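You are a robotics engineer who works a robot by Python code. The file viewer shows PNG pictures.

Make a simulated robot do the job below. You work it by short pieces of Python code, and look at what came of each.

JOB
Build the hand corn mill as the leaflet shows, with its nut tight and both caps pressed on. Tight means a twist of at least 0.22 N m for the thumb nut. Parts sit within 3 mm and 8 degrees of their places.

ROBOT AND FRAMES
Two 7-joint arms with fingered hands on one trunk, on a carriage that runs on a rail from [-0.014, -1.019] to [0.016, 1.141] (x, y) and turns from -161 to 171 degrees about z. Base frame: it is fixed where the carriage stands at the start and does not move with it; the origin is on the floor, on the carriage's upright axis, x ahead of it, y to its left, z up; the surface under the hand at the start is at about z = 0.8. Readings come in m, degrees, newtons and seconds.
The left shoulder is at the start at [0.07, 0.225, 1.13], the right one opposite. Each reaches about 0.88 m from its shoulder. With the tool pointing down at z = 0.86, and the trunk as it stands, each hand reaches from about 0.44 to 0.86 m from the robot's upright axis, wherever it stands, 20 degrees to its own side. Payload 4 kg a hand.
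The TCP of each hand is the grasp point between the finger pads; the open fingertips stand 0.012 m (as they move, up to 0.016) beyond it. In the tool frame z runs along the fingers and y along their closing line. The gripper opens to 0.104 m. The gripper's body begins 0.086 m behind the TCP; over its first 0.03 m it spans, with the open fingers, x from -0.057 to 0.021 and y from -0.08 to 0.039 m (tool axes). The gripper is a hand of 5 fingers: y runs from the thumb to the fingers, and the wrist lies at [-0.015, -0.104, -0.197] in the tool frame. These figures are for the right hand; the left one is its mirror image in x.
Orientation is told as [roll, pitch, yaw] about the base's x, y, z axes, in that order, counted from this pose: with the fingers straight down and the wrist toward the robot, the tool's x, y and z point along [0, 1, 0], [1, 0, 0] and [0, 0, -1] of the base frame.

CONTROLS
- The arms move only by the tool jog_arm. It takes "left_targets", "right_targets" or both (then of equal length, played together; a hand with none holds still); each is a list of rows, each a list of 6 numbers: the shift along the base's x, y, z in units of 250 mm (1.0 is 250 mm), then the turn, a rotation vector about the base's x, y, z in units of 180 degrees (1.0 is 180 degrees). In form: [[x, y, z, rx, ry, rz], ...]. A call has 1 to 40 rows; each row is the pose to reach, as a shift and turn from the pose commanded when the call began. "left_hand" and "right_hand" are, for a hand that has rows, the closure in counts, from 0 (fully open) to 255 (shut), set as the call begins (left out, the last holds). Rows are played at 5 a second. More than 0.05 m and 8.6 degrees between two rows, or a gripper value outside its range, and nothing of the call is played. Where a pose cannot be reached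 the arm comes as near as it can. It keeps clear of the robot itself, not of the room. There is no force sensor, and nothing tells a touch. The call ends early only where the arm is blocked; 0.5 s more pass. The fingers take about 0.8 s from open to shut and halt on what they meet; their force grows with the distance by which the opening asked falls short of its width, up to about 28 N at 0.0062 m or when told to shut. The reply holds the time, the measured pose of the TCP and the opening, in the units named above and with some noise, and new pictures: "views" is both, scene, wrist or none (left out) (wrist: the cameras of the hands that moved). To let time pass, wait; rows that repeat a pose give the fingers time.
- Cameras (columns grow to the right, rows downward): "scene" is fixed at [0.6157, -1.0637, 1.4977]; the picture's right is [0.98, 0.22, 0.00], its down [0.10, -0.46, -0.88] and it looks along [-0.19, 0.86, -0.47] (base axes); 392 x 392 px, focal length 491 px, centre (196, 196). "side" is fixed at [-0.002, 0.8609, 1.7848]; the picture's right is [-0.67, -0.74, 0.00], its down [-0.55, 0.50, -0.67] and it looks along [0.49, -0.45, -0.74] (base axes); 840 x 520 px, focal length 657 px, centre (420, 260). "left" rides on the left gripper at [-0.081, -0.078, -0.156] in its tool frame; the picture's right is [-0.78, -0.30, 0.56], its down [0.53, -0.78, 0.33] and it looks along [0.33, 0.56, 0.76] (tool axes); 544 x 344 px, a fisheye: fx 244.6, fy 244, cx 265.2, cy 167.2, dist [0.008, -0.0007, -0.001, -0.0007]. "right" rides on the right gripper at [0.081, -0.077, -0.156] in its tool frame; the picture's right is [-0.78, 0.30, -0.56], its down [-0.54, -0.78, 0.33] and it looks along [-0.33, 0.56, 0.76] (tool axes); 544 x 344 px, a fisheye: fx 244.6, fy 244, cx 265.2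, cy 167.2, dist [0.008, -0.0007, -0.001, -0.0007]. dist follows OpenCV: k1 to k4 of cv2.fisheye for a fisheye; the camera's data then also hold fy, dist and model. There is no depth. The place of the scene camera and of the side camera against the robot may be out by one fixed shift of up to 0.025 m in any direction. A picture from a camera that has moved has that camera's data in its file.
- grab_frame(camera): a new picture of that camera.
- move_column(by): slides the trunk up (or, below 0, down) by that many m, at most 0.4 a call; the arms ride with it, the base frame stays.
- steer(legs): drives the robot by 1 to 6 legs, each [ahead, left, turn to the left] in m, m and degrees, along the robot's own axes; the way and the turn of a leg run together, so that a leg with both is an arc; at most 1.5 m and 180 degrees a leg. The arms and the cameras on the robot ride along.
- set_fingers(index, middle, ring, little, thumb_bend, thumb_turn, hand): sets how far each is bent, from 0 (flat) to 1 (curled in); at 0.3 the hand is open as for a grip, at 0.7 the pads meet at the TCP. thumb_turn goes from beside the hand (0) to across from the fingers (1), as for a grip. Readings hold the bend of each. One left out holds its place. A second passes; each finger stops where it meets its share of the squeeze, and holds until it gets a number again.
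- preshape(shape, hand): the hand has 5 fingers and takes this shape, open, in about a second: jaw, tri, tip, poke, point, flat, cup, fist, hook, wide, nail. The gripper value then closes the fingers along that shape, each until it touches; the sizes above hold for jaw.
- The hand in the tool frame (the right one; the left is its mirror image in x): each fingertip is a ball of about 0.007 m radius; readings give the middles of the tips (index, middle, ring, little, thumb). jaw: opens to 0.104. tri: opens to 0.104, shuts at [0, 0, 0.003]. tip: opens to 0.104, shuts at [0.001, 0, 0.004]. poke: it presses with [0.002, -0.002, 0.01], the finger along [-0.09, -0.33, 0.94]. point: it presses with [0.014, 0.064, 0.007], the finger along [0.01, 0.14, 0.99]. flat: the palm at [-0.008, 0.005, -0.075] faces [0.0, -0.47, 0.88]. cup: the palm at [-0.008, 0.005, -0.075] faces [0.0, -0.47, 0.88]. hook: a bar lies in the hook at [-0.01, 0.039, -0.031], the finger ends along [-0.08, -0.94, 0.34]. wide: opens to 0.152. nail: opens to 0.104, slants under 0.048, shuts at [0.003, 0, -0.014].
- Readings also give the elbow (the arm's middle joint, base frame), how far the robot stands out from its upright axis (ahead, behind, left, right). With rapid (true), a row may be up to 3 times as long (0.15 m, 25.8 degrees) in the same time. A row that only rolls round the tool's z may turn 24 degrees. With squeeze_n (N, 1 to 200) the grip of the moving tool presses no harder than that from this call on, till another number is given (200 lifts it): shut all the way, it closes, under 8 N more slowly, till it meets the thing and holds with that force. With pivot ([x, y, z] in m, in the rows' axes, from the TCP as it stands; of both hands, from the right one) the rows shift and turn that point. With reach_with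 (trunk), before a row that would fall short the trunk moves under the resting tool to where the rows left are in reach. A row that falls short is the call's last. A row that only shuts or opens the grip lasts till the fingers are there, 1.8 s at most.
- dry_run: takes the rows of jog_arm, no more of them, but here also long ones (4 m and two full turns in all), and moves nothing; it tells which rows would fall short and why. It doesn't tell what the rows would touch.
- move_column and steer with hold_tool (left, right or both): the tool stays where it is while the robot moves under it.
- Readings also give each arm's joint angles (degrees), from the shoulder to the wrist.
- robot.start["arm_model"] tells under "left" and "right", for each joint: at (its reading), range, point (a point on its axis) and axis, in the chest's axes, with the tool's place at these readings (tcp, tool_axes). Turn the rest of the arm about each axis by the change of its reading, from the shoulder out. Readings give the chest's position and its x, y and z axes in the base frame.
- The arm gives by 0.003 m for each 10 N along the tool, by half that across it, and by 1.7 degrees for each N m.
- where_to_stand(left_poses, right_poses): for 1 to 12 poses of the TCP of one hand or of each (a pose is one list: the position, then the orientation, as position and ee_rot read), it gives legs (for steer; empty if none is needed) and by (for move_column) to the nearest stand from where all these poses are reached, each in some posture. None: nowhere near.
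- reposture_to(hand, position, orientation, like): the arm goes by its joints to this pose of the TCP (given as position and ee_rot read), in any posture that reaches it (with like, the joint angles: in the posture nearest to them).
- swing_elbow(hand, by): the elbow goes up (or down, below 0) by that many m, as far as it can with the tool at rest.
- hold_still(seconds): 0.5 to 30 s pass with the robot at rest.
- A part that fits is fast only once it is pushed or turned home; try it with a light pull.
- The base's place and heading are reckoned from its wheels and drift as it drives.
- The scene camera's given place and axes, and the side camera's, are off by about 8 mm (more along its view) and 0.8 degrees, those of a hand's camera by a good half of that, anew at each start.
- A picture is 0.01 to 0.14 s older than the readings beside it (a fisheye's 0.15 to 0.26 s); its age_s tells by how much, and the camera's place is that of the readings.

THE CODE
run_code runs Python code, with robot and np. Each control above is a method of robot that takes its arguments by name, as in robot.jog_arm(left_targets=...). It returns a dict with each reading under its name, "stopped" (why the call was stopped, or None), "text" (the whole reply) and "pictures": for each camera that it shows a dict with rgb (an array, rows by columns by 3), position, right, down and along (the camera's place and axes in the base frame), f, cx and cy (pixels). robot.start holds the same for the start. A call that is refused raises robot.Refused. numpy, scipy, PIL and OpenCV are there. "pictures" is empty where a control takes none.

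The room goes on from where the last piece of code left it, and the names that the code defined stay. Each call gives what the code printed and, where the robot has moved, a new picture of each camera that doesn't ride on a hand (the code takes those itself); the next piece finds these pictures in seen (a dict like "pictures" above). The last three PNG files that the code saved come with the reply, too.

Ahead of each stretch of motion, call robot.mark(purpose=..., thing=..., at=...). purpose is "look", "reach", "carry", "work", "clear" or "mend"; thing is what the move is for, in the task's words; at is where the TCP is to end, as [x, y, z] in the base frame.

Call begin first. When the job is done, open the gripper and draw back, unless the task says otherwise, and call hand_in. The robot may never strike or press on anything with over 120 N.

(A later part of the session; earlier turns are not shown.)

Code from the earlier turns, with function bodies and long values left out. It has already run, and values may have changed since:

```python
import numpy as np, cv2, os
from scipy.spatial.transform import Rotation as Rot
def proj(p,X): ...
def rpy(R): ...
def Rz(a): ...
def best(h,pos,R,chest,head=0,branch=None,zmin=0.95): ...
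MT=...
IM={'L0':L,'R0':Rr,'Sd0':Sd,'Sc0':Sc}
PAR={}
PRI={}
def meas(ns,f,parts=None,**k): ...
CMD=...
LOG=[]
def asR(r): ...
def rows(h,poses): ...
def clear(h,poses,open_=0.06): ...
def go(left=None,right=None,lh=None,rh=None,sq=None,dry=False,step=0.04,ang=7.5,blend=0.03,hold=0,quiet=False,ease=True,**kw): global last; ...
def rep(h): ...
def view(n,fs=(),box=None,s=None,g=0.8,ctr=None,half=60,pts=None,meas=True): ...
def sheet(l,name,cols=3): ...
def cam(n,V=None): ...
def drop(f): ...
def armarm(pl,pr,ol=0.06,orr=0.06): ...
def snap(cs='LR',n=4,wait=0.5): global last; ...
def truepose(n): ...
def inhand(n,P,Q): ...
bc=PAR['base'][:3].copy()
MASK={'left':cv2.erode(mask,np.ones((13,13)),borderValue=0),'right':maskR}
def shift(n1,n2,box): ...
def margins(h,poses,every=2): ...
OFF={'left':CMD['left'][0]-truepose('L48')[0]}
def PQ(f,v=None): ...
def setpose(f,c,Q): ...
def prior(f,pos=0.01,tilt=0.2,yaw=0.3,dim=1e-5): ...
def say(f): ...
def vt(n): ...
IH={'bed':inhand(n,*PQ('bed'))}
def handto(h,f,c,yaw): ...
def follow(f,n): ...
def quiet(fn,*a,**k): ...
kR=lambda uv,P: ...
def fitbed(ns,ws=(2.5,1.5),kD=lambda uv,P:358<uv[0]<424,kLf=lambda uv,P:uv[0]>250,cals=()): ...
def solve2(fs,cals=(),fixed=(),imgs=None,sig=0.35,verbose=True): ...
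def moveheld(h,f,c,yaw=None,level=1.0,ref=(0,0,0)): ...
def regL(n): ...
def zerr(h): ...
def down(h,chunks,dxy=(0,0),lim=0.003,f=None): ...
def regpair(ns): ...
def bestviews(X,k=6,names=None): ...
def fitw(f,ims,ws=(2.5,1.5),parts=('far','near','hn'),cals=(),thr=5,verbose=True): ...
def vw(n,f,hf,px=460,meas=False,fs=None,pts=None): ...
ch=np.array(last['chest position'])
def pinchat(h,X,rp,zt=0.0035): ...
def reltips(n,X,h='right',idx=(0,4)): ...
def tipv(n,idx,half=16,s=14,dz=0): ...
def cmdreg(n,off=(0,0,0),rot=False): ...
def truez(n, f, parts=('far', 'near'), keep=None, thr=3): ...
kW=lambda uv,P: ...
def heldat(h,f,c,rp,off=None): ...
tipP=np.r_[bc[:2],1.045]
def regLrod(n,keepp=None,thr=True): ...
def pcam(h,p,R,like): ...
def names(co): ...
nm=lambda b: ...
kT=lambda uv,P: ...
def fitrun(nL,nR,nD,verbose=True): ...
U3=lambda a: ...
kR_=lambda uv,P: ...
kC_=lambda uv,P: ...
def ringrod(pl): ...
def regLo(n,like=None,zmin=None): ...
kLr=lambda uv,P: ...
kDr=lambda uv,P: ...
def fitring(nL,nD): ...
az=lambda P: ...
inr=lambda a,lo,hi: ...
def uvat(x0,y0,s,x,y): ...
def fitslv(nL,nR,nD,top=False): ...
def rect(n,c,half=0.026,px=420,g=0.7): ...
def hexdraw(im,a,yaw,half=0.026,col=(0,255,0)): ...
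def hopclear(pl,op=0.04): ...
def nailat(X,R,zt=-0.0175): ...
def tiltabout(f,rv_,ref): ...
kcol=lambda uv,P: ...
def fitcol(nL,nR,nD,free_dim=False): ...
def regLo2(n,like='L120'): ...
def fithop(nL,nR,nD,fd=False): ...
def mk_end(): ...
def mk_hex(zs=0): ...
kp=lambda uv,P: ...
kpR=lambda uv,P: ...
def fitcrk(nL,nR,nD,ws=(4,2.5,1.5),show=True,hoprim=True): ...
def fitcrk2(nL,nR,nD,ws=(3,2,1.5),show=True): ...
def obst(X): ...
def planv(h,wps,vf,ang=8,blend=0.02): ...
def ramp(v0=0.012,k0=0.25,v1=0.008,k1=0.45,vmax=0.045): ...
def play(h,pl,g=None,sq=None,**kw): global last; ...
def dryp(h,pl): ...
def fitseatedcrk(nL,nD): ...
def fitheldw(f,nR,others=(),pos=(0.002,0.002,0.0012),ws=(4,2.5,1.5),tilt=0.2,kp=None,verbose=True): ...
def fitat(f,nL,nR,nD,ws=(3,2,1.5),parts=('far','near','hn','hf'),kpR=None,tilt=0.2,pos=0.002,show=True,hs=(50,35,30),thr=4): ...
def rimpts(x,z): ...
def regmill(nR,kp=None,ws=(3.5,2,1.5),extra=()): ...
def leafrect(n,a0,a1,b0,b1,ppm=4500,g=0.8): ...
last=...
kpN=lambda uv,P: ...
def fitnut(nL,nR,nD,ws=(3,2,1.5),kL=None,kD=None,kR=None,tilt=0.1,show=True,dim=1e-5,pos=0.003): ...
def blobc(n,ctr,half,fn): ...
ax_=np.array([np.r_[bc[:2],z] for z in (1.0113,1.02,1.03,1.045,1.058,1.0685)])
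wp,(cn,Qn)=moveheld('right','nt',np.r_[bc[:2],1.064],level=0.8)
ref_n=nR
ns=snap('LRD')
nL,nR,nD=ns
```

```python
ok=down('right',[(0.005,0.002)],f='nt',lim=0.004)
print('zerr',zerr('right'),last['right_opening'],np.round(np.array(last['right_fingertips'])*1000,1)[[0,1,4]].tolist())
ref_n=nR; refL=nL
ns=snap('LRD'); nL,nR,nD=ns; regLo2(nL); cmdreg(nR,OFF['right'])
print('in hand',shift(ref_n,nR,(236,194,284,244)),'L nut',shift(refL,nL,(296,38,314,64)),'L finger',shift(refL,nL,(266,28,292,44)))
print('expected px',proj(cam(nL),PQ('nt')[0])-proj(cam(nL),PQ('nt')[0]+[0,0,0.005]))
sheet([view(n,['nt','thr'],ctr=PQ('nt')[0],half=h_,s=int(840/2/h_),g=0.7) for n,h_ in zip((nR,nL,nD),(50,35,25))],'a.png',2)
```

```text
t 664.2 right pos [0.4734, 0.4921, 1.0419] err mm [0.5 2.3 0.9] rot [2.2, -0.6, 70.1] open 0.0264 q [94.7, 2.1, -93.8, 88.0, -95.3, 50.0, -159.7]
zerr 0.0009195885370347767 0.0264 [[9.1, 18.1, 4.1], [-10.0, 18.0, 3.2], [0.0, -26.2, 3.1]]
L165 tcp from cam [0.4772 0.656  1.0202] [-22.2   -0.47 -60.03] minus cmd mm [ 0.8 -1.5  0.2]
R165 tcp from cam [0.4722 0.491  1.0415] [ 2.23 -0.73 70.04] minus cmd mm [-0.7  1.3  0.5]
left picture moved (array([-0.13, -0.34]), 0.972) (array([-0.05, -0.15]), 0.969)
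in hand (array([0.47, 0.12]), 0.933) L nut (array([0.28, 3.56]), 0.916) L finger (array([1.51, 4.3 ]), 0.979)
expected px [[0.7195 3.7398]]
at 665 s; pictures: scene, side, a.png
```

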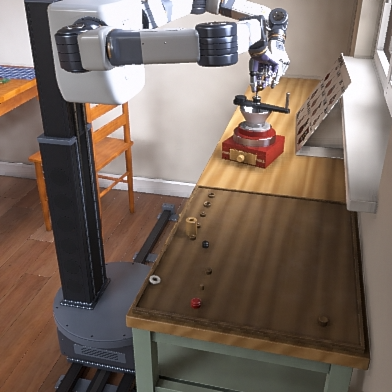

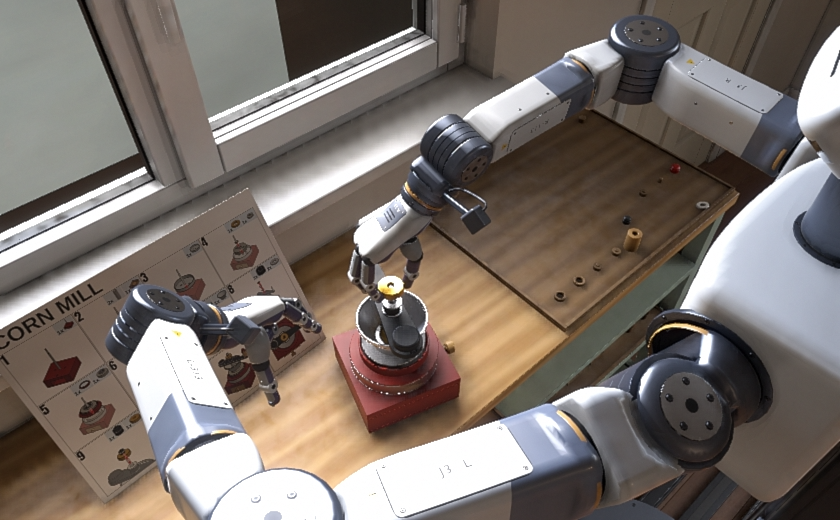

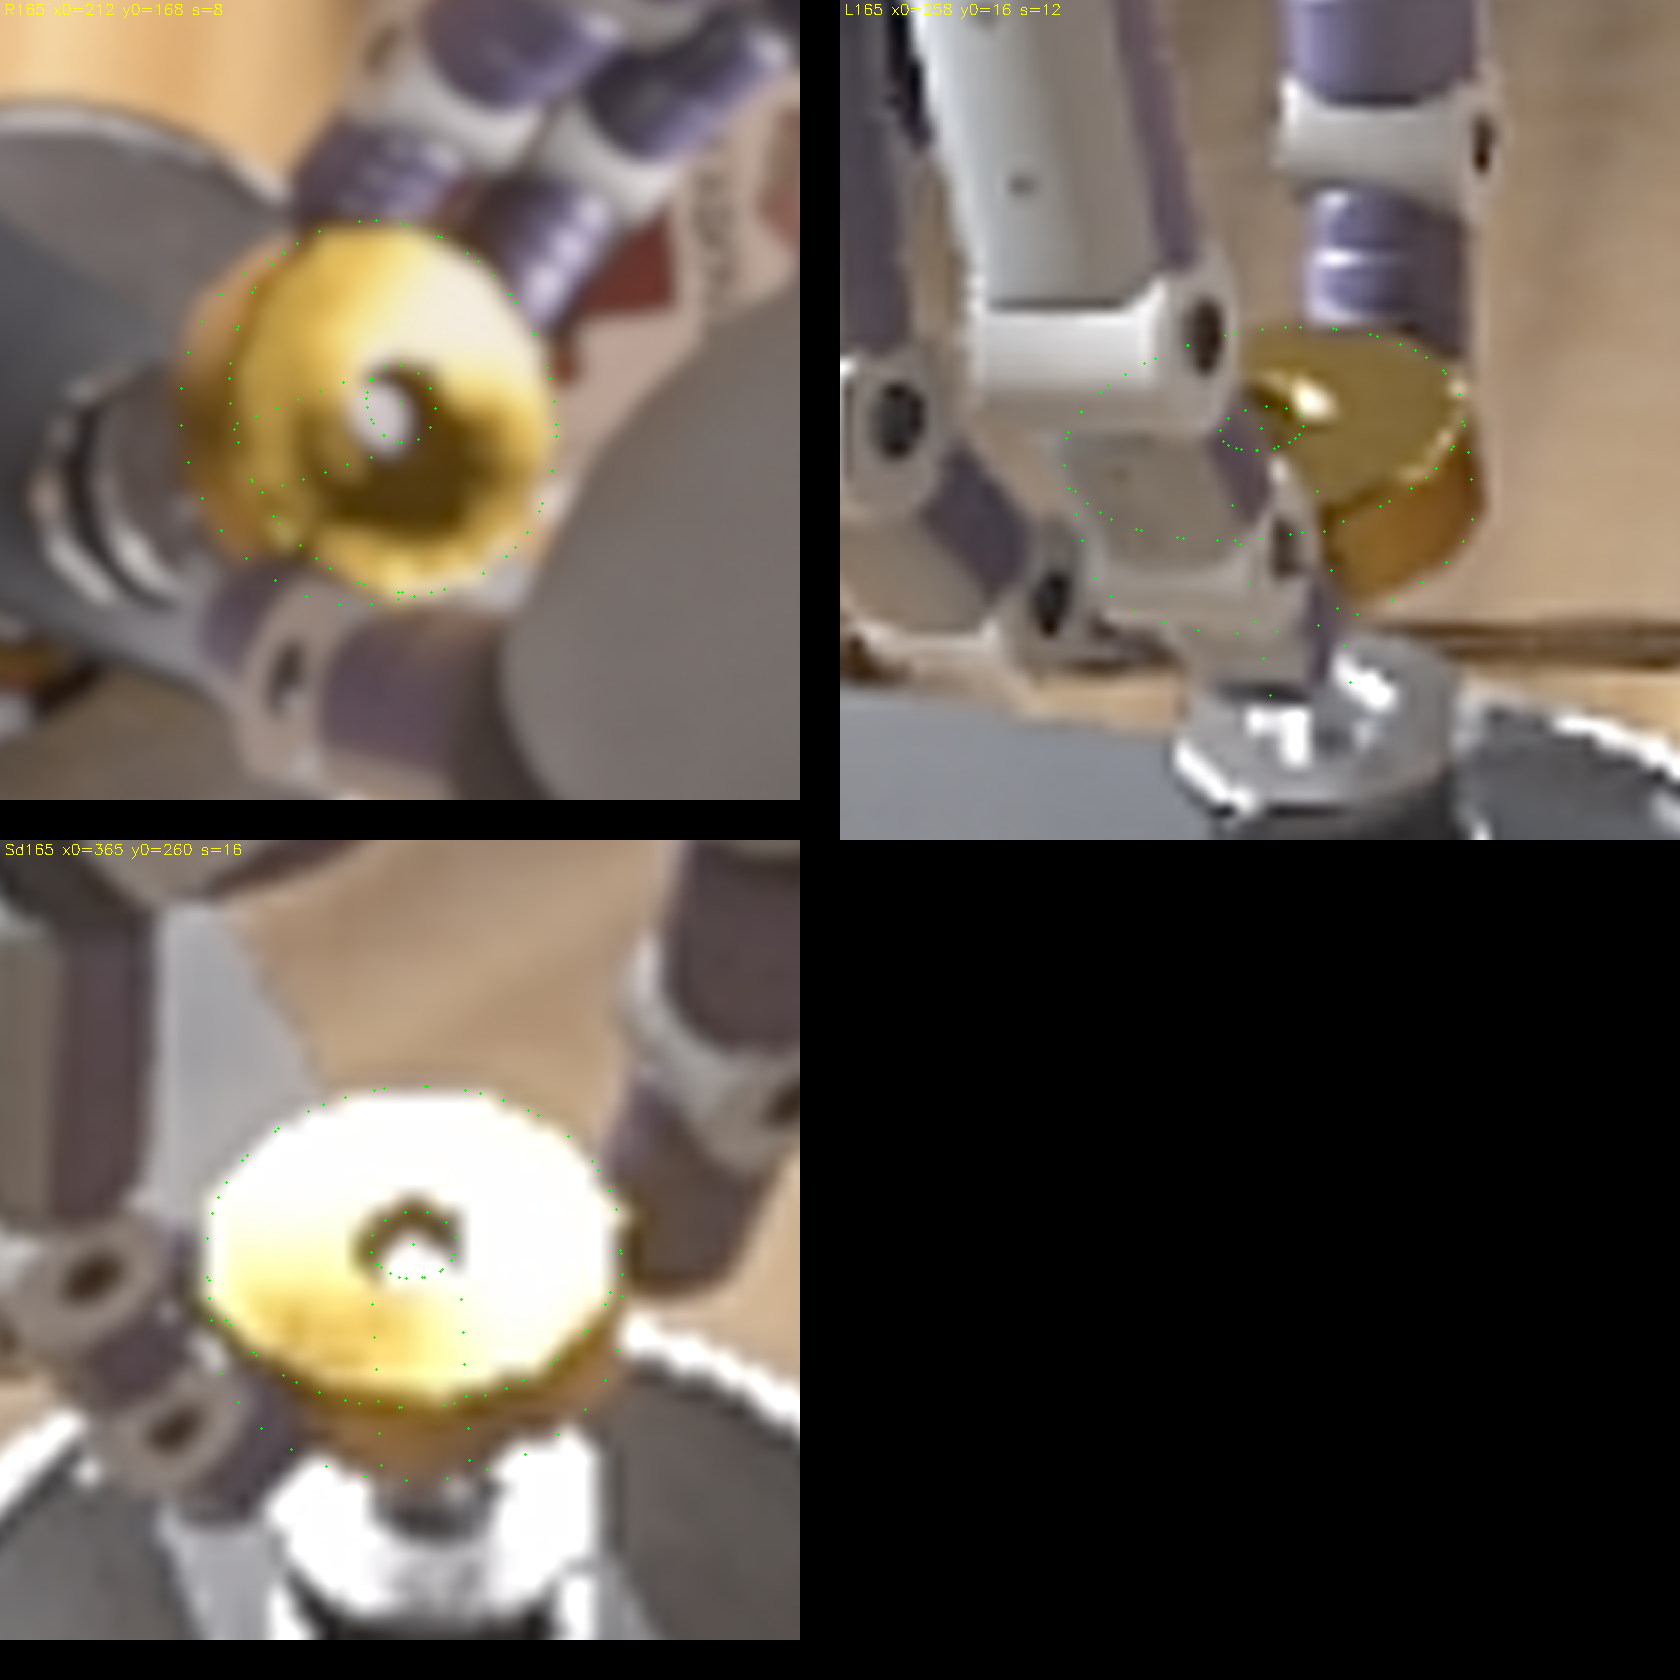

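```python
def nutz(nD,nL=None,ws=(2.5,1.5),kL=None):
    """height of the nut on the rod from the side (and left) camera"""
    PAR['nt'][:2]=bc[:2]; PAR['nt'][3:5]=0; drop('nt'); PRI['nt']=(PAR['nt'].copy(),np.r_[3e-4,3e-4,0.01,0.01,0.01,1e-5,1e-5,1e-5,1e-5])
    for w in ws:
        meas([nD],'nt',['far','tn'],w=w,thr=6)
        if nL: meas([nL],'nt',['far','tn','near'],w=w,thr=4,keep=kL)
        solve2(['nt'],verbose=False)
    return PAR['nt'][2]
z0=nutz(nD); zc0=CMD['right'][0][2]; print(z0)
for dz in (0.008,0.006,0.004):
    ok=down('right',[(dz,0.003)],f='nt',lim=0.0035)
    ns=snap('D',n=2); nD=ns[0]; z1=nutz(nD)
    lag=(zc0-CMD['right'][0][2])-(z0-z1); print('nut top',round(z1,4),'lag mm',round(lag*1000,1),'zerr',round(zerr('right'),4),last['right_opening'])
    if lag>0.0012 or not ok: break
ref_n=nR
ns=snap('LR'); nL,nR=ns; regLo2(nL); cmdreg(nR,OFF['right'])
print('in hand',shift(ref_n,nR,(236,194,284,244)))
sheet([view(n,['nt','thr'],ctr=PQ('nt')[0],half=h_,s=int(840/2/h_),g=0.7) for n,h_ in zip((nR,nL,nD),(50,35,25))],'a.png',2)
```

```text
1.0468376914274595
t 668.3 right pos [0.4724, 0.4916, 1.033] err mm [-0.5  1.8  0. ] rot [2.2, -0.6, 70.1] open 0.0267 q [94.0, 2.0, -94.4, 87.9, -96.1, 49.4, -159.5]
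nut top 1.0391 lag mm 0.3 zerr 0.0002 0.0267
t 669.9 right pos [0.4732, 0.4917, 1.0265] err mm [ 0.3  1.9 -0.5] rot [2.2, -0.7, 70.1] open 0.0268 q [93.4, 2.0, -94.9, 87.9, -96.8, 48.8, -159.4]
nut top 1.0326 lag mm -0.3 zerr -0.0005 0.0267
t 671.4 right pos [0.4736, 0.4919, 1.0262] err mm [0.7 2.1 3.2] rot [2.0, -0.8, 70.2] open 0.0274 q [93.3, 2.0, -94.9, 87.9, -96.9, 48.7, -159.4]
nut top 1.0325 lag mm 3.6 zerr 0.0031 0.0274
L169 tcp from cam [0.4762 0.6565 1.0194] [-22.11  -0.47 -60.07] minus cmd mm [-0.2 -1.  -0.6]
R169 tcp from cam [0.4727 0.4907 1.0266] [ 2.08 -0.77 70.11] minus cmd mm [-0.2  0.9  3.6]
left picture moved (array([-0.31, -0.1 ]), 0.968) (array([-0.25,  0.08]), 0.959)
in hand (array([1.11, 0.3 ]), 0.88)
at 673 s; pictures: scene, side, a.png
```

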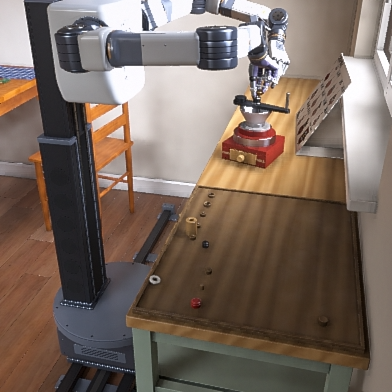

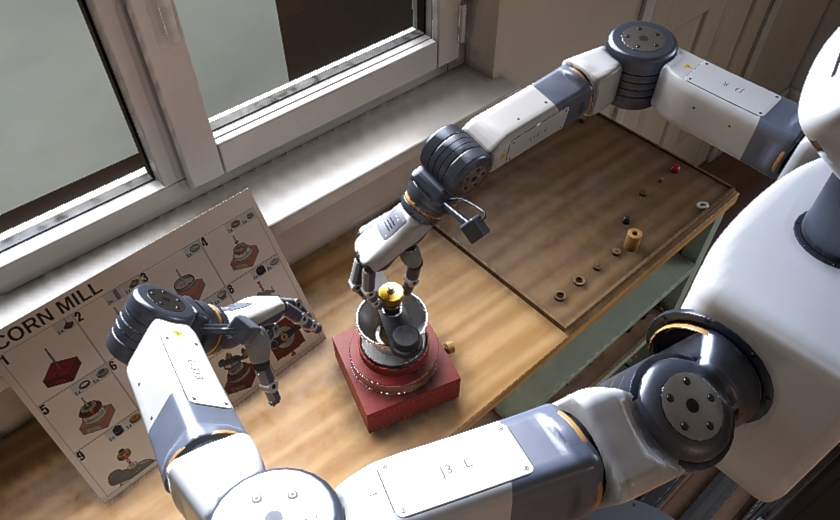

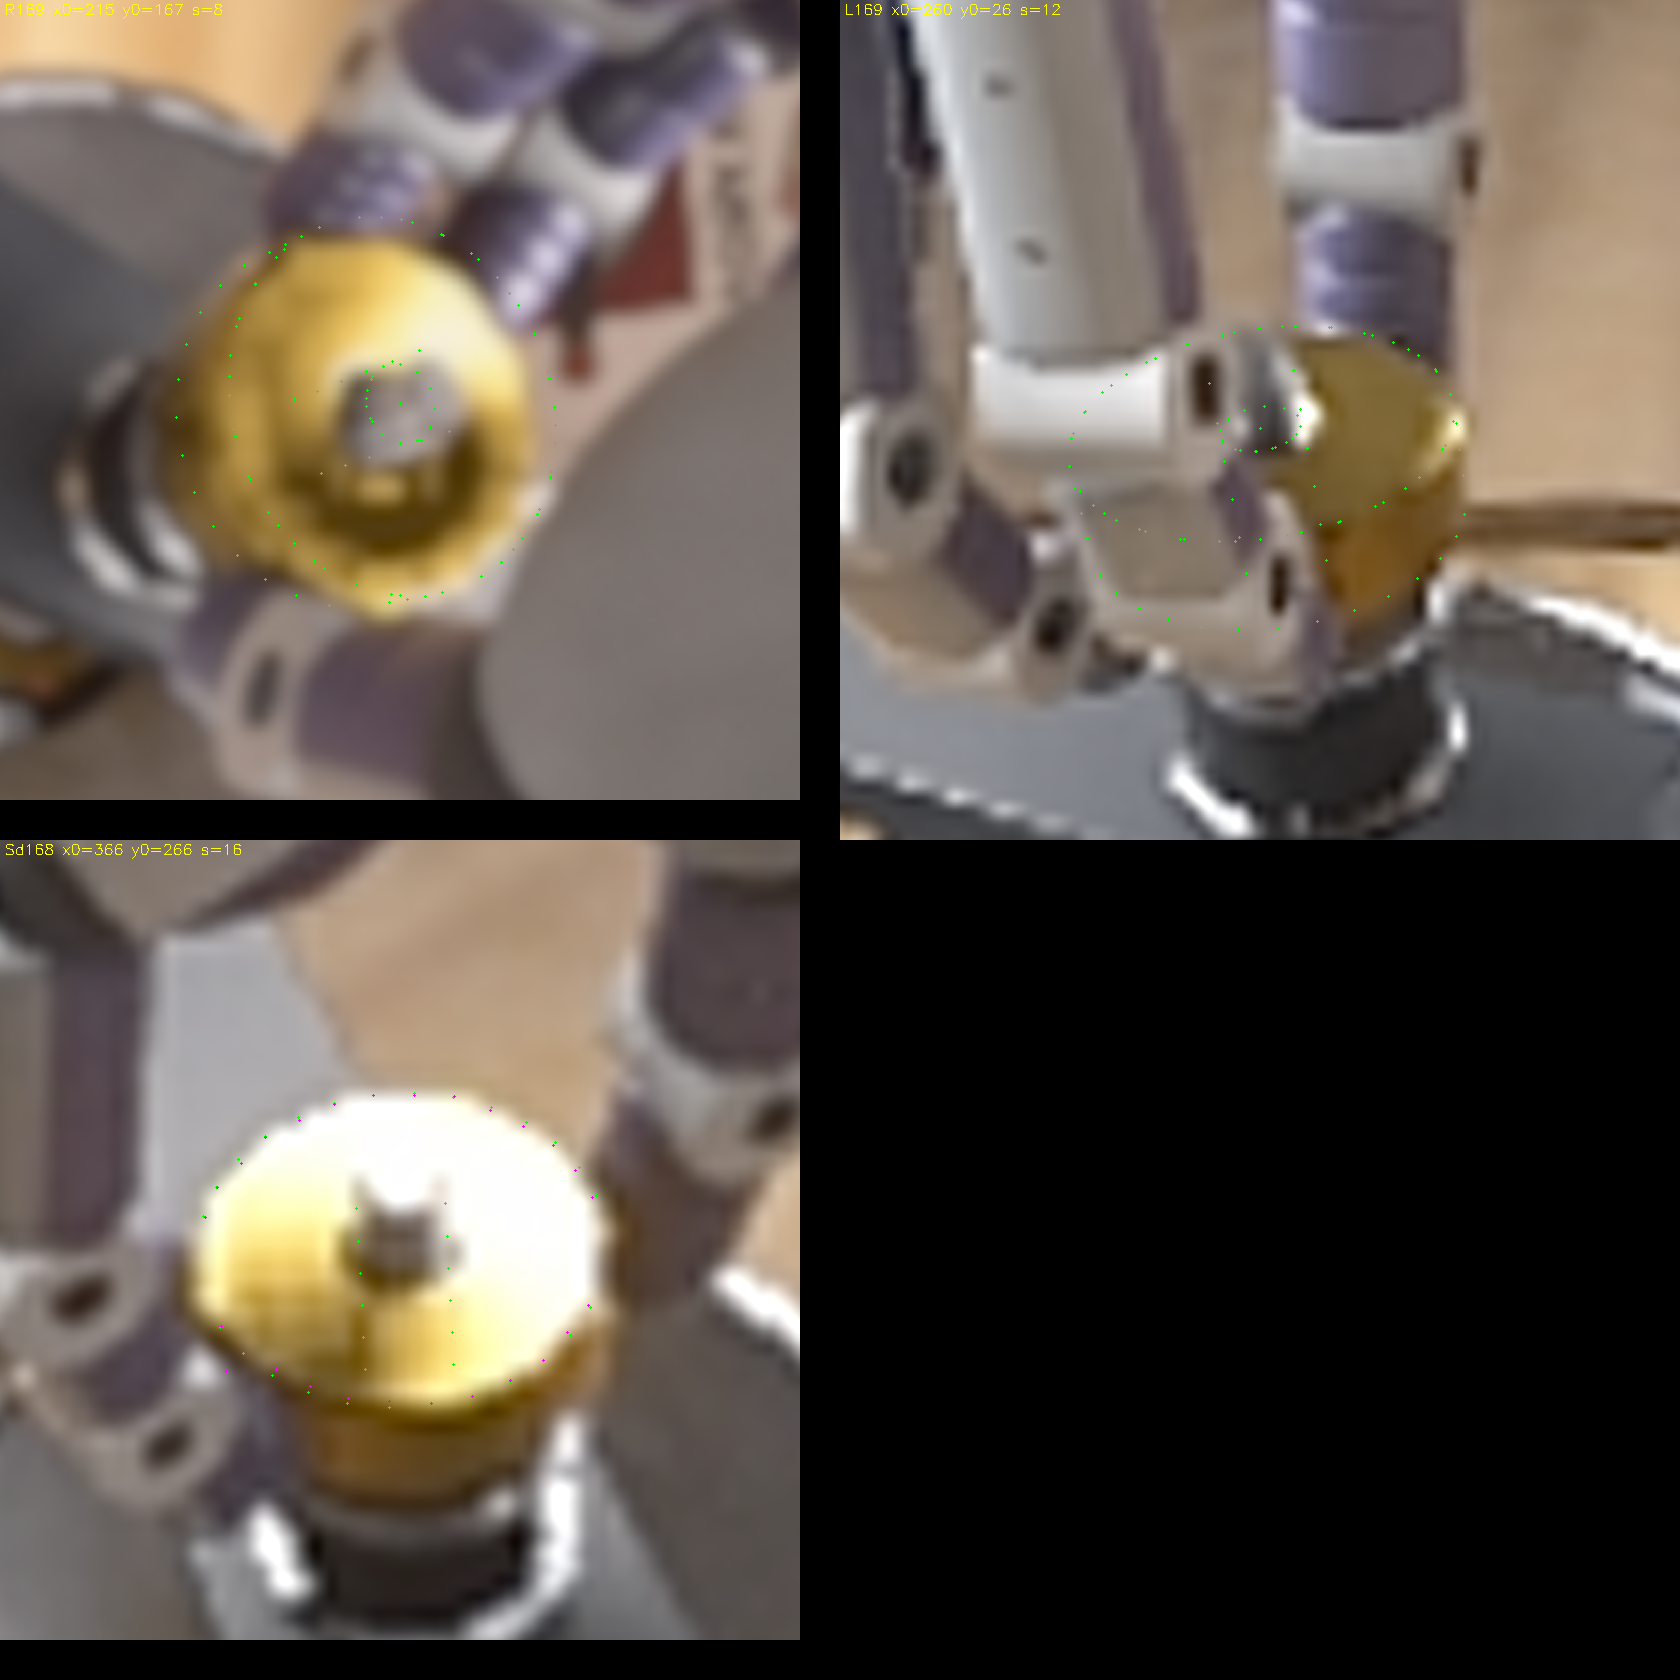

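```python
def turnrows(h,cen,dyaw,dz=0.0,step=8.0,base=None,dxy=(0,0),dz0=0.0):
    p,R=base or CMD[h]; c=np.r_[cen[:2],0]; n=int(np.ceil(abs(dyaw)/step+0.9)); w=np.ones(n); w[0]=0.5; w[-1]=0.5; t=np.cumsum(w)/w.sum()
    return [(c+Rz(dyaw*x)@(p-c)+np.r_[np.array(dxy)*x,dz*x+dz0*min(1,(i+1)/2)],Rz(dyaw*x)@R) for i,x in enumerate(t)]
p0,Rc=CMD['right']; cen=p0+Rc@np.array([-0.0012,-0.0016,-0.006]); print(cen,cen[:2]-bc[:2])
pl=turnrows('right',cen,-74,dz=-0.0004,dz0=0.0017,dxy=(0.0006,-0.001))
print(clear('right',pl,0.026),margins('right',pl))
if dryp('right',pl):
    robot.mark(purpose='work',thing='thumb nut',at=[float(x) for x in pl[-1][0]])
    ref_n=nR; refD=nD; refL=nL
    play('right',pl); print(zerr('right'),last['right_opening'],np.round(np.array(last['right_fingertips'])*1000,1)[[0,1,4]].tolist())
    ns=snap('LRD'); nL,nR,nD=ns; regLo2(nL); cmdreg(nR,OFF['right']); print('nut top',nutz(nD))
    sheet([view(n,['nt'],ctr=PQ('nt')[0],half=h_,s=int(840/2/h_),g=0.7) for n,h_ in zip((nR,nL,nD),(50,35,25))]+[view(ref_n,[],ctr=PQ('nt')[0],half=50,s=8,g=0.7)],'a.png',2)
```

```text
[0.4736 0.4877 1.0289] [-0.0005 -0.0007]
{'rod': (0.011, 8, 23), 'stack2': (0.006, 10, 23), 'crank': (0.025, 0, 23), 'cw': (0.02, 10, 23)} [22, 23, 21, 17, 13, 9, 9]
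11 rows: every row is in reach
right 
t 677.3 right pos [0.4759, 0.4884, 1.0258] err mm [-0.1  0.4  1.5] rot [2.4, -0.8, -4.2] open 0.0275 q [97.1, -13.6, -97.4, 86.4, -119.7, 89.5, -72.8]
0.0015195885370347106 0.0275 [[8.4, 17.7, 4.0], [-10.2, 17.9, 4.0], [-0.6, -26.7, 3.4]]
L170 tcp from cam [0.4764 0.6563 1.0195] [-22.12  -0.44 -60.07] minus cmd mm [ 0.  -1.2 -0.5]
R170 tcp from cam [0.4756 0.4885 1.027 ] [ 2.27 -0.8  -4.07] minus cmd mm [-0.5  0.6  2.7]
left picture moved (array([-0.21,  0.04]), 0.963) (array([-0.37,  0.07]), 0.954)
nut top 1.032749214417045
at 678 s; pictures: scene, side, a.png
```

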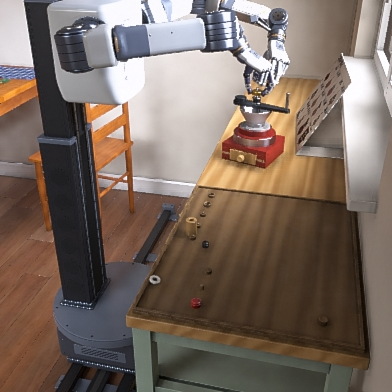

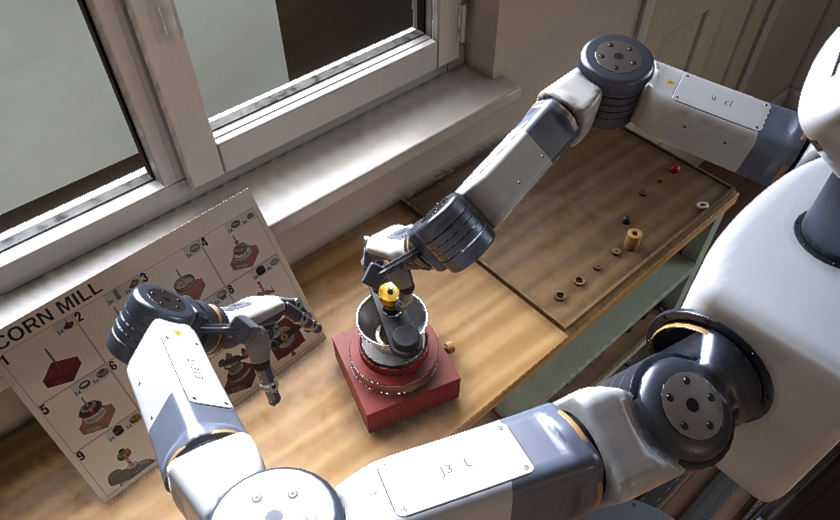

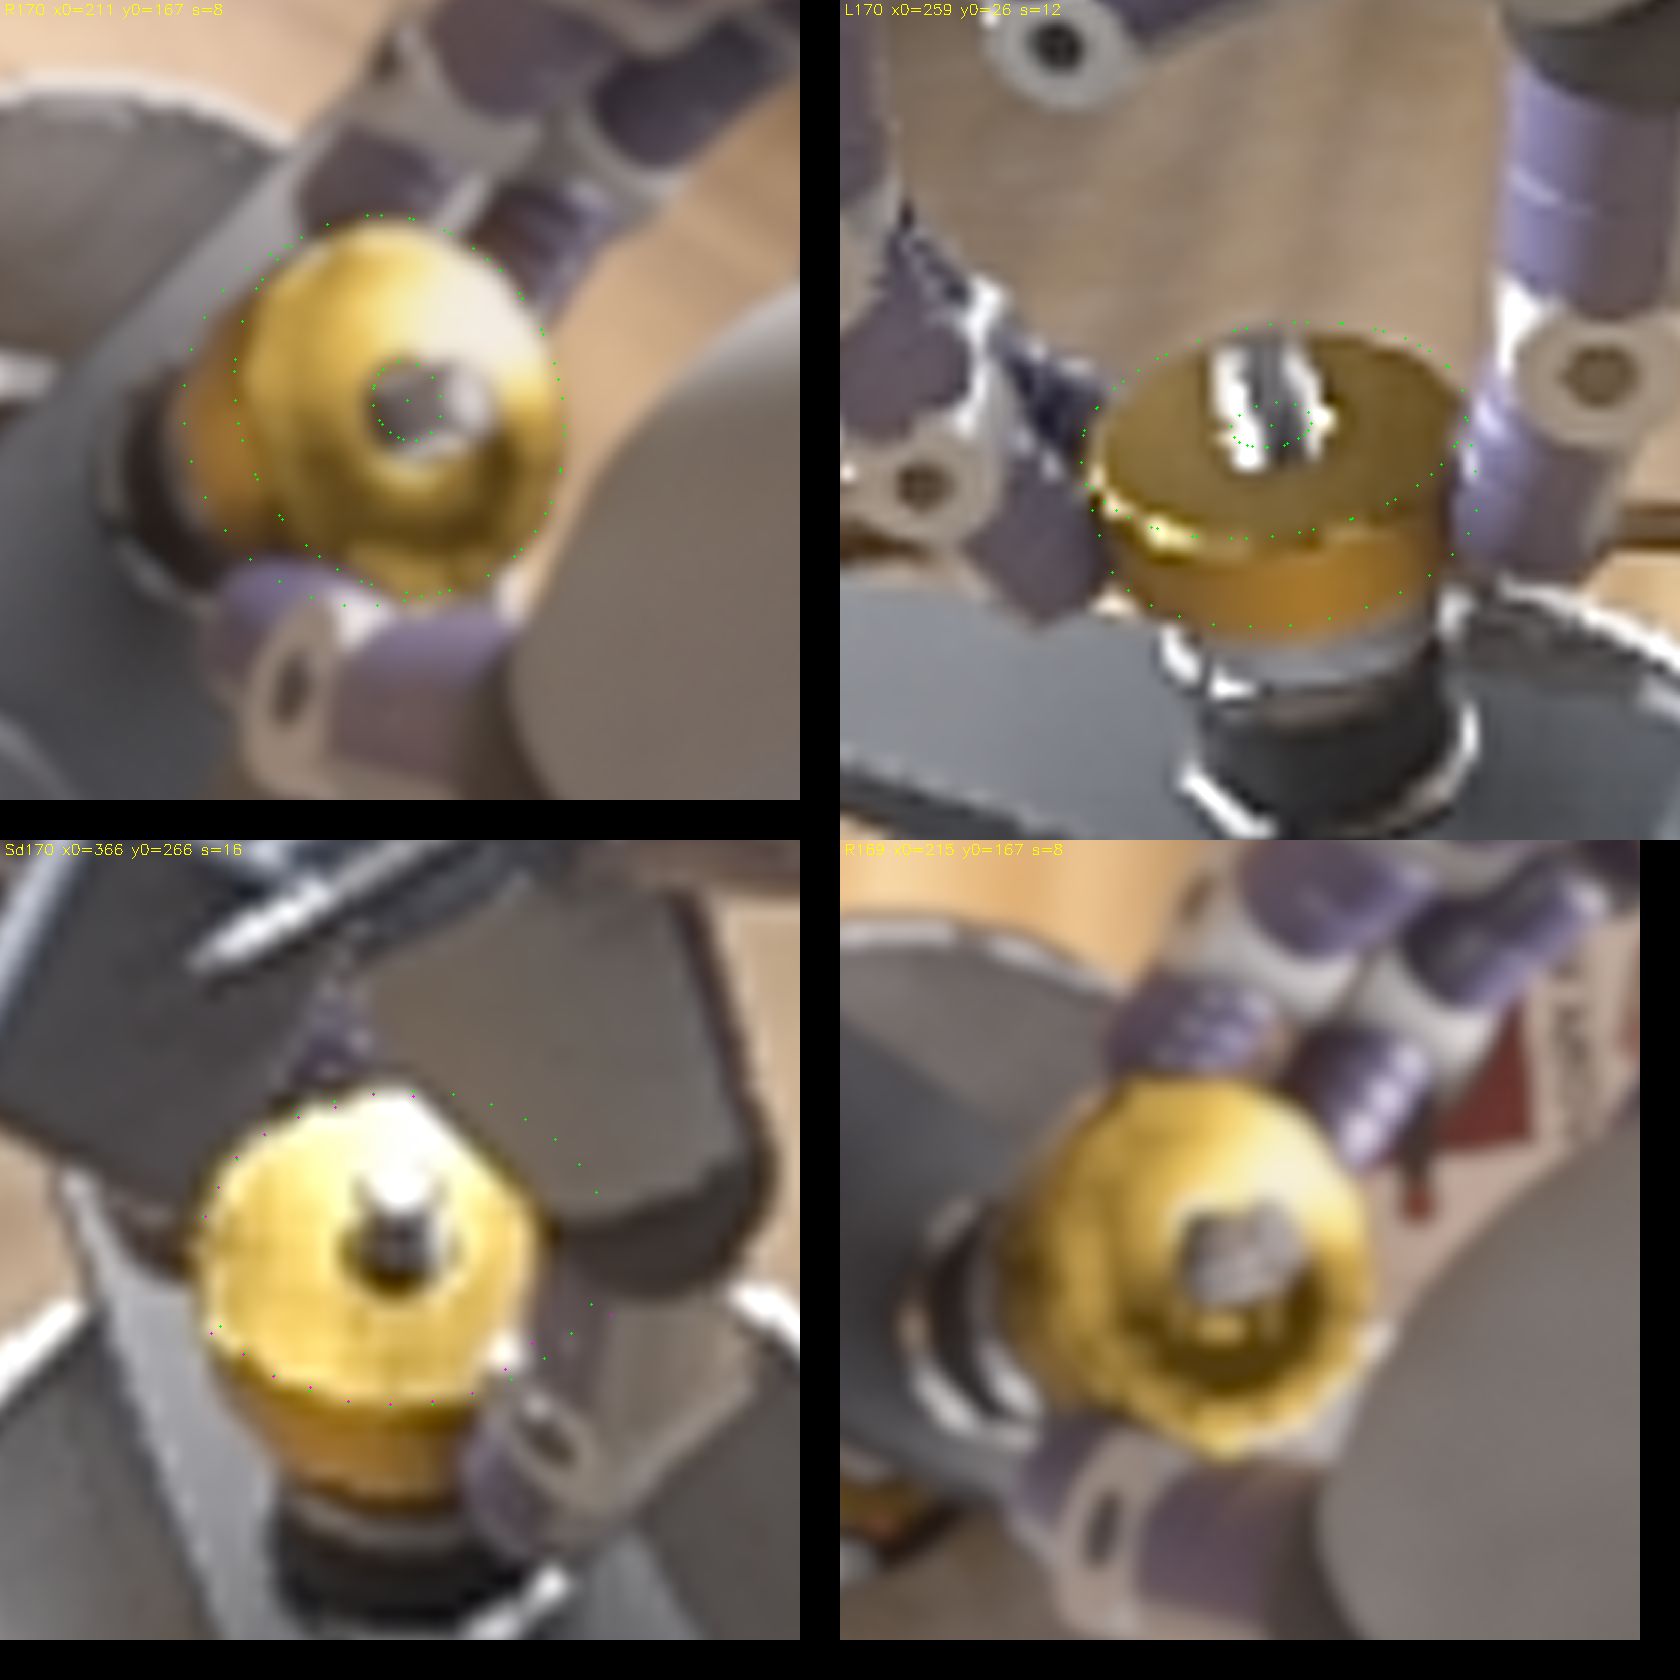

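```python
print(MT['right'][0],MT['left'][0]); print(last['left_joint_angles'] if 'left_joint_angles' in last else [k for k in last])
NUT=np.r_[bc[:2],1.027]
def camat(h,p,R):
    c=dict(cam('R170' if h=='right' else 'L170')); pt_,Rt_=truepose('R170' if h=='right' else 'L170'); T_=R@Rt_.T
    c['position']=p+T_@(np.array(c['position'])-pt_)
    for k in('right','down','along'): c[k]=T_@np.array(c[k])
    return c
sweep=[(NUT,asR([0,0,y])) for y in range(80,-205,-15)]
out=[]
for x in (0.44,0.48,0.52):
  for y in (0.26,0.29,0.32):
    for z in (0.92,0.96):
      for rp in ([20,0,30],[20,0,45],[20,0,60],[30,0,45],[10,-15,45],[10,-15,60],[20,-15,45],[0,-20,60]):
        p=np.array([x,y,z]); R=asR(rp); c=camat('right',p,R); uv=proj(c,NUT)[0]; d=np.linalg.norm(c['position']-NUT)
        if not(60<uv[0]<480 and 25<uv[1]<300) or not MASK['right'][int(uv[1]),int(uv[0])]: continue
        aa=armarm(sweep,[(p,R)]*len(sweep),0.035,0.06)[0]
        if aa<0.05: continue
        cl2=clear('right',[(p,R)],0.06)
        if cl2: continue
        out.append((round(d,3),round(float(np.degrees(np.arcsin((c['position'][2]-NUT[2])/d)))),x,y,z,rp,np.round(uv).tolist(),round(float(aa),3)))
out.sort(key=lambda o:o[0]+o[1]*0.002)
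for o in out[:14]: print(o,round(float(best('right',np.array(o[2:5]),asR(o[5]),ch,branch=-1)[0])))
```

```text
[ 0.0812 -0.0776 -0.1556] [-0.0812 -0.0776 -0.1556]
['stopped', 'text', 'time', 'left_position', 'left_ee_rot', 'left_opening', 'left_shape', 'left_bend', 'left_fingertips', 'left_joint angles', 'left_elbow', 'right_position', 'right_ee_rot', 'right_opening', 'right_shape', 'right_bend', 'right_fingertips', 'right_joint angles', 'right_elbow', 'trunk travel left (down, up)', 'robot x, y, heading', 'stands out', 'chest position', 'chest axes', 'pictures']
(np.float64(0.254), 18, 0.48, 0.32, 0.96, [10, -15, 45], [204.0, 31.0], 0.075) 25
(np.float64(0.234), 28, 0.52, 0.32, 0.96, [20, 0, 45], [148.0, 29.0], 0.052) 24
(np.float64(0.256), 19, 0.52, 0.32, 0.96, [20, -15, 45], [158.0, 45.0], 0.093) 37
(np.float64(0.288), 4, 0.44, 0.32, 0.92, [0, -20, 60], [294.0, 32.0], 0.085) 21
(np.float64(0.273), 12, 0.48, 0.32, 0.96, [0, -20, 60], [245.0, 41.0], 0.066) 24
(np.float64(0.261), 18, 0.52, 0.32, 0.96, [10, -15, 60], [206.0, 29.0], 0.08) 13
(np.float64(0.245), 27, 0.52, 0.29, 0.96, [20, 0, 30], [94.0, 34.0], 0.06) 37
(np.float64(0.267), 19, 0.48, 0.32, 0.96, [20, -15, 45], [195.0, 46.0], 0.082) 31
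(np.float64(0.253), 26, 0.52, 0.32, 0.96, [30, 0, 45], [141.0, 51.0], 0.071) 11
(np.float64(0.273), 17, 0.48, 0.32, 0.96, [10, -15, 60], [241.0, 41.0], 0.067) 29
(np.float64(0.256), 26, 0.48, 0.32, 0.96, [30, 0, 45], [181.0, 41.0], 0.068) 20
(np.float64(0.274), 17, 0.44, 0.32, 0.96, [10, -15, 45], [237.0, 38.0], 0.071) 19
(np.float64(0.263), 25, 0.44, 0.32, 0.96, [20, 0, 60], [274.0, 29.0], 0.064) 11
(np.float64(0.265), 25, 0.44, 0.32, 0.96, [30, 0, 45], [219.0, 34.0], 0.076) 32
at 678 s; pictures: none, as the robot has not moved
```

```python
ROBS=(np.array([0.48,0.32,0.96]),asR([20,-15,45]))
p0,Rc=CMD['right']
WR=[(p0+[0,0,0.042],Rc),(np.array([0.478,0.42,1.068]),[7,-4,8]),(np.array([0.48,0.335,1.0]),[16,-12,35]),ROBS]
plR=planv('right',WR,ramp(0.012,0.25,0.012,0.4,0.04),8,0.012)
OFF['left']=np.array([-0.0012,0.0008,0.0015])
hv=np.r_[bc[:2],1.062]+OFF['left']
WL=[(np.array([0.4764,0.645,1.07]),[-14,0,-35]),(np.array([0.475,0.57,1.085]),[-5,0,25]),(hv+[0,0.005,0.012],[0,0,70]),(hv,[0,0,75])]
plL=planv('left',WL,ramp(0.02,0.3,0.008,0.4,0.04),8,0.012)
print(len(plR),len(plL))
n_=max(len(plR),len(plL)); pR=plR+[plR[-1]]*(n_-len(plR)); pL=[CMD['left']]*(n_-len(plL))+plL
print('R',clear('right',pR[3:],0.035)); print('L',clear('left',pL,0.035)); print(armarm(pL,pR,0.04,0.035)); print(margins('left',pL))
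print(robot.dry_run(left_targets=rows('left',pL),right_targets=rows('right',pR))['text'].split('fingertips at')[0])
gp=np.r_[bc[:2],1.027]+OFF['left']
full=pL[1::2]+[pL[-1],(gp,asR([0,0,75]))]+[(gp,asR([0,0,y])) for y in range(60,-201,-13)]
print(len(full),robot.dry_run(left_targets=rows('left',full))['text'].split('fingertips at')[0])
print(last['left_joint angles'],last['left_elbow'],last['left_shape'])
print(clear('left',[(gp,asR([0,0,y])) for y in range(75,-201,-10)],0.035))
```

```text
11 18
R {}
L {'rod': (0.024, 15, 23)}
(np.float64(0.061), 1)
[39, 40, 29, 20, 13, 10, 12, 17, 16, 17]
left hand would fall short: row 5, 6, 7, 8, 9, 10, 11, 12, 13, 14, 15, 16, 17, 18 (row 5: joint 7 at its end (1 is at the shoulder); short by 0.01 m and 7.0 degrees; the last pose is in reach with the trunk moved by -0.1 m; with reach_with the robot looks for a place from which the rows are in reach)
left 
32 left hand would fall short: row 3, 4, 5, 6, 7, 8, 9, 10, 11, 12, 13, 14, 15, 16, 17, 18, 19, 20, 21 (row 3: joint 7 at its end (1 is at the shoulder); short by 0.02 m and 15.0 degrees; another posture of the arm reaches the last pose; with reach_with the robot looks for a place from which the rows are in reach)
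left 
[111.3, 72.1, -123.4, 84.8, -38.3, 71.9, 125.2] [0.1881, 0.8254, 1.2597] tri
{'rod': (0.021, 27, 23), 'stack2': (0.016, 24, 23), 'crank': (0.03, 10, 23), 'cw': (0.018, 10, 23)}
at 681 s; pictures: scene, side
```

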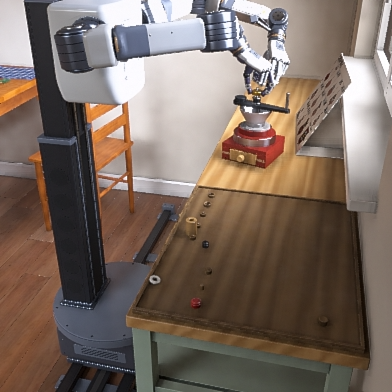

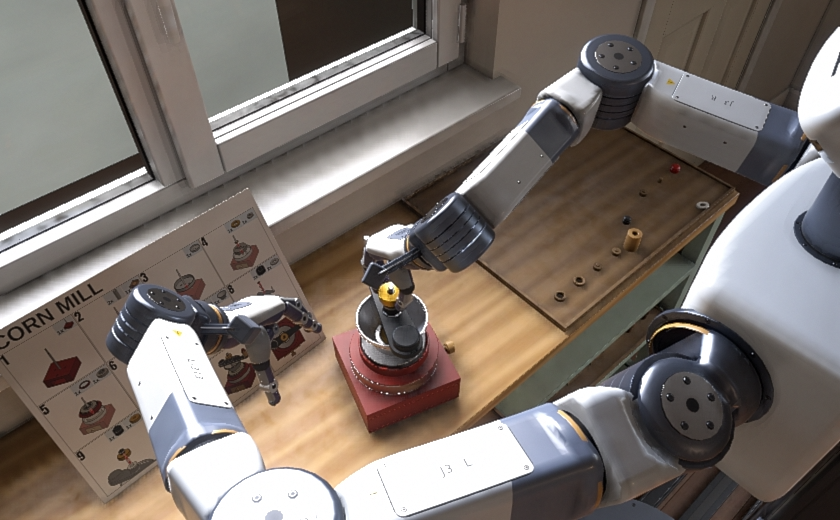

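```python
WL=[(np.array([0.4764,0.62,1.07]),[-14,0,-62]),(hv+[0,0.03,0.015],[-3,0,-65]),(hv,[0,0,-65])]
plL=planv('left',WL,ramp(0.02,0.3,0.008,0.4,0.035),8,0.012); print(len(plL))
for endy in (-380,):
    full=plL+[(gp,asR([0,0,-65]))]+[(gp,asR([0,0,y])) for y in np.arange(-77,endy,-12)]
    print(len(full),robot.dry_run(left_targets=rows('left',full))['text'].split('fingertips at')[0])
for y in range(-60,-381,-20):
    m=best('left',gp,asR([0,0,y]),ch,branch=-1); print(y,round(float(m[0])),np.round(m[1]),np.round(m[2],2))
```

```text
8
35 left hand would fall short: row 24, 25, 26, 27, 28, 29, 30, 31, 32, 33, 34, 35 (row 24: joint 3, 7 at its end (1 is at the shoulder); short by 0.001 m and 153.0 degrees; the last pose is in reach with the trunk moved by -0.1 m; with reach_with the robot looks for a place from which the rows are in reach)
left 
-60 18 [-41. 129.  24. 119. -51.  22. 147.] [0.23 0.77 1.4 ]
-80 33 [  97.   65. -102.  111.  -64.   55.  137.] [0.23 0.81 1.26]
-100 40 [ 80.  60. -80. 104. -63.  73. 119.] [0.26 0.79 1.21]
-120 36 [ 94.  54. -98.  97. -51.  79.  97.] [0.29 0.77 1.25]
-140 30 [ 103.   46. -112.   91.  -44.   85.   76.] [0.32 0.74 1.29]
-160 24 [ 110.   38. -123.   88.  -41.   90.   57.] [0.34 0.7  1.33]
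-180 18 [ 109.   33. -122.   87.  -46.   97.   43.] [0.35 0.68 1.33]
-200 15 [ 116.   26. -132.   90.  -47.   96.   25.] [0.36 0.64 1.37]
-220 14 [ 118.   23. -133.   94.  -55.   96.   12.] [0.36 0.63 1.38]
-240 14 [ 114.   26. -125.  100.  -69.  101.    3.] [0.36 0.64 1.36]
-260 17 [ 117.   26. -127.  108.  -78.   98.  -10.] [0.36 0.64 1.37]
-280 18 [ 120.   27. -129.  116.  -88.   93.  -22.] [0.35 0.65 1.39]
-300 20 [ 116.   35. -122.  123. -103.   95.  -36.] [0.34 0.69 1.36]
-320 15 [ 108.   45. -114.  129. -118.   94.  -55.] [0.32 0.73 1.31]
-340 11 [  65.   53.  -66.  133. -136.  104.  -93.] [0.28 0.77 1.16]
-360 10 [  37.   45.  -31.  134. -142.  103. -129.] [0.24 0.74 1.05]
-380 12 [  31.   46.  -22.  132. -131.   94. -151.] [0.22 0.75 1.05]
at 683 s; pictures: scene, side
```

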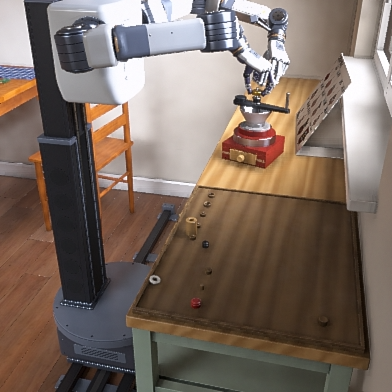

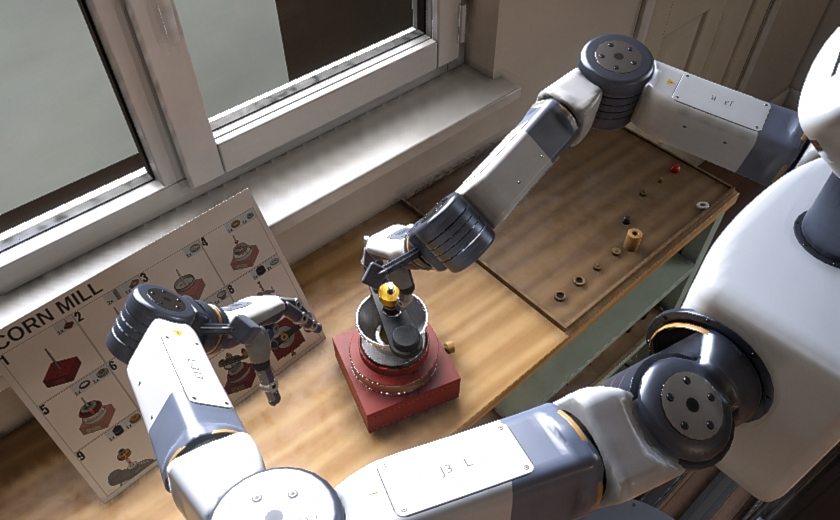

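```python
def rows(h,poses):
    p0,Q=CMD[h]; out=[]; prev=np.zeros(3)
    for p,R in poses:
        r=Rot.from_matrix(R@Q.T).as_rotvec(); a=np.linalg.norm(r)
        if a>1e-6: r=min([r,r*(1-2*np.pi/a),r*(1+2*np.pi/a)],key=lambda x:np.linalg.norm(x-prev))
        prev=r; out.append([float(x) for x in np.r_[(p-p0)/0.25,r/np.pi]])
    return out
for endy in (-345,):
    full=plL+[(gp,asR([0,0,-65]))]+[(gp,asR([0,0,y])) for y in np.arange(-75,endy,-10)]
    print(len(full),robot.dry_run(left_targets=rows('left',full))['text'].split('fingertips at')[0])
sweep=[(gp,asR([0,0,y])) for y in range(-60,-350,-10)]
print(armarm(sweep,[ROBS]*len(sweep),0.035,0.035),clear('left',sweep,0.035))
```

```text
36 left hand would fall short: row 30, 31, 32, 33, 34, 35, 36 (row 30: the arm would meet the other arm; short by 0.0 m and 9.0 degrees; the last pose is in reach with the trunk moved by 0.15 m; with reach_with the robot looks for a place from which the rows are in reach)
left 
(np.float64(0.089), 7) {'rod': (0.021, 19, 23), 'stack2': (0.016, 16, 23), 'crank': (0.03, 28, 23), 'cw': (0.021, 17, 18)}
at 685 s; pictures: scene, side
```

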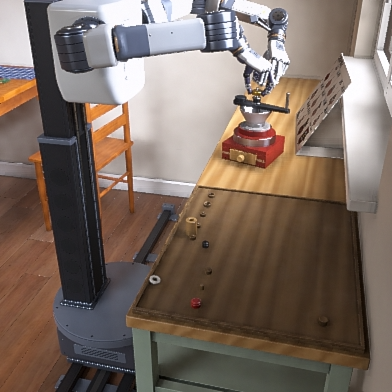

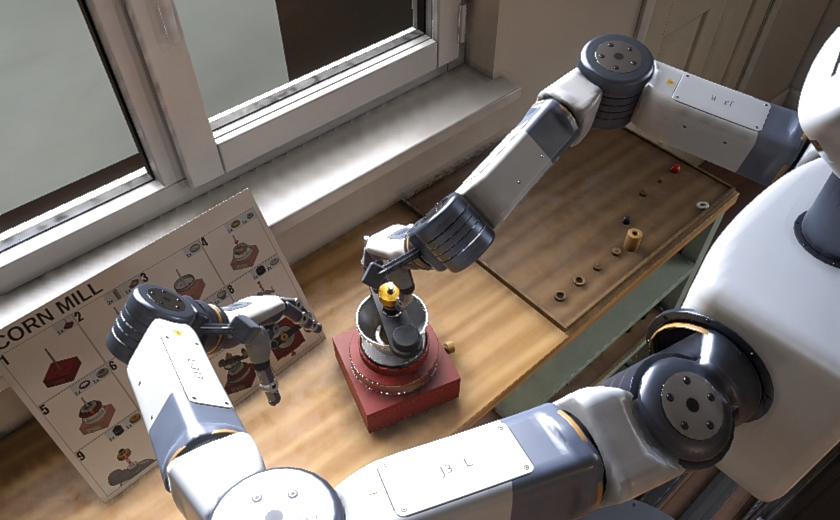

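```python
def play2(pL,pR,lh=None,rh=None,sq=None):
    global last
    a=dict(left_targets=rows('left',pL),right_targets=rows('right',pR))
    if lh is not None: a['left_hand']=int(lh)
    if rh is not None: a['right_hand']=int(rh)
    if sq is not None: a['squeeze_n']=sq
    r=robot.jog_arm(**a); last=r; CMD['left']=pL[-1]; CMD['right']=pR[-1]
    if r['stopped']: print('STOPPED',r['stopped'],r['text'])
    LOG.append((r,dict(CMD))); rep('left'); rep('right'); return r
pR=[CMD['right']]*2+plR; pR=pR+[pR[-1]]*2; pL=[CMD['left']]*(len(pR)-len(plL))+plL
print('R',clear('right',pR[4:],0.035)); print('L',clear('left',pL,0.035)); print(armarm(pL[3:],pR[3:],0.04,0.035))
t_=robot.dry_run(left_targets=rows('left',pL),right_targets=rows('right',pR))['text'].split('fingertips at')[0]; print(t_)
if 'every row is in reach' in t_:
    robot.mark(purpose='reach',thing='thumb nut',at=[float(x) for x in gp])
    play2(pL,pR,lh=120,rh=120)
    ns=snap('LRDC'); nL,nR,nD,nC=ns; cmdreg(nL,OFF['left']); cmdreg(nR,(0,-0.001,0))
    sheet([view(nL,['nt','crk','hop'],box=(180,110,420,320),s=4,g=0.7),view(nR,['nt','wB','wA','hop'],ctr=NUT,half=70,s=6,g=0.7)],'a.png',2)
```

```text
R {'rod': (0.027, 0, 23)}
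L {'rod': (0.022, 12, 14)}
(np.float64(0.097), 0)
every row is in reach
left 
t 690.9 left pos [0.4736, 0.4869, 1.0636] err mm [ 0.6 -2.3  0.1] rot [-0.3, -0.2, -65.1] open 0.0536 q [122.8, 64.7, -122.9, 116.7, -64.0, 47.0, 155.2]
t 690.9 right pos [0.4803, 0.3212, 0.9599] err mm [ 0.3  1.2 -0.1] rot [20.3, -15.0, 45.1] open 0.0553 q [85.5, 38.4, -106.1, 114.2, -130.9, 22.5, -120.6]
L171 tcp from cam [0.4749 0.4874 1.0641] [ -0.33  -0.17 -65.13] minus cmd mm [ 1.9 -1.8  0.6]
R171 tcp from cam [0.4813 0.3205 0.9611] [ 20.25 -14.96  44.95] minus cmd mm [1.3 0.5 1.1]
at 691 s; pictures: scene, side, a.png
```

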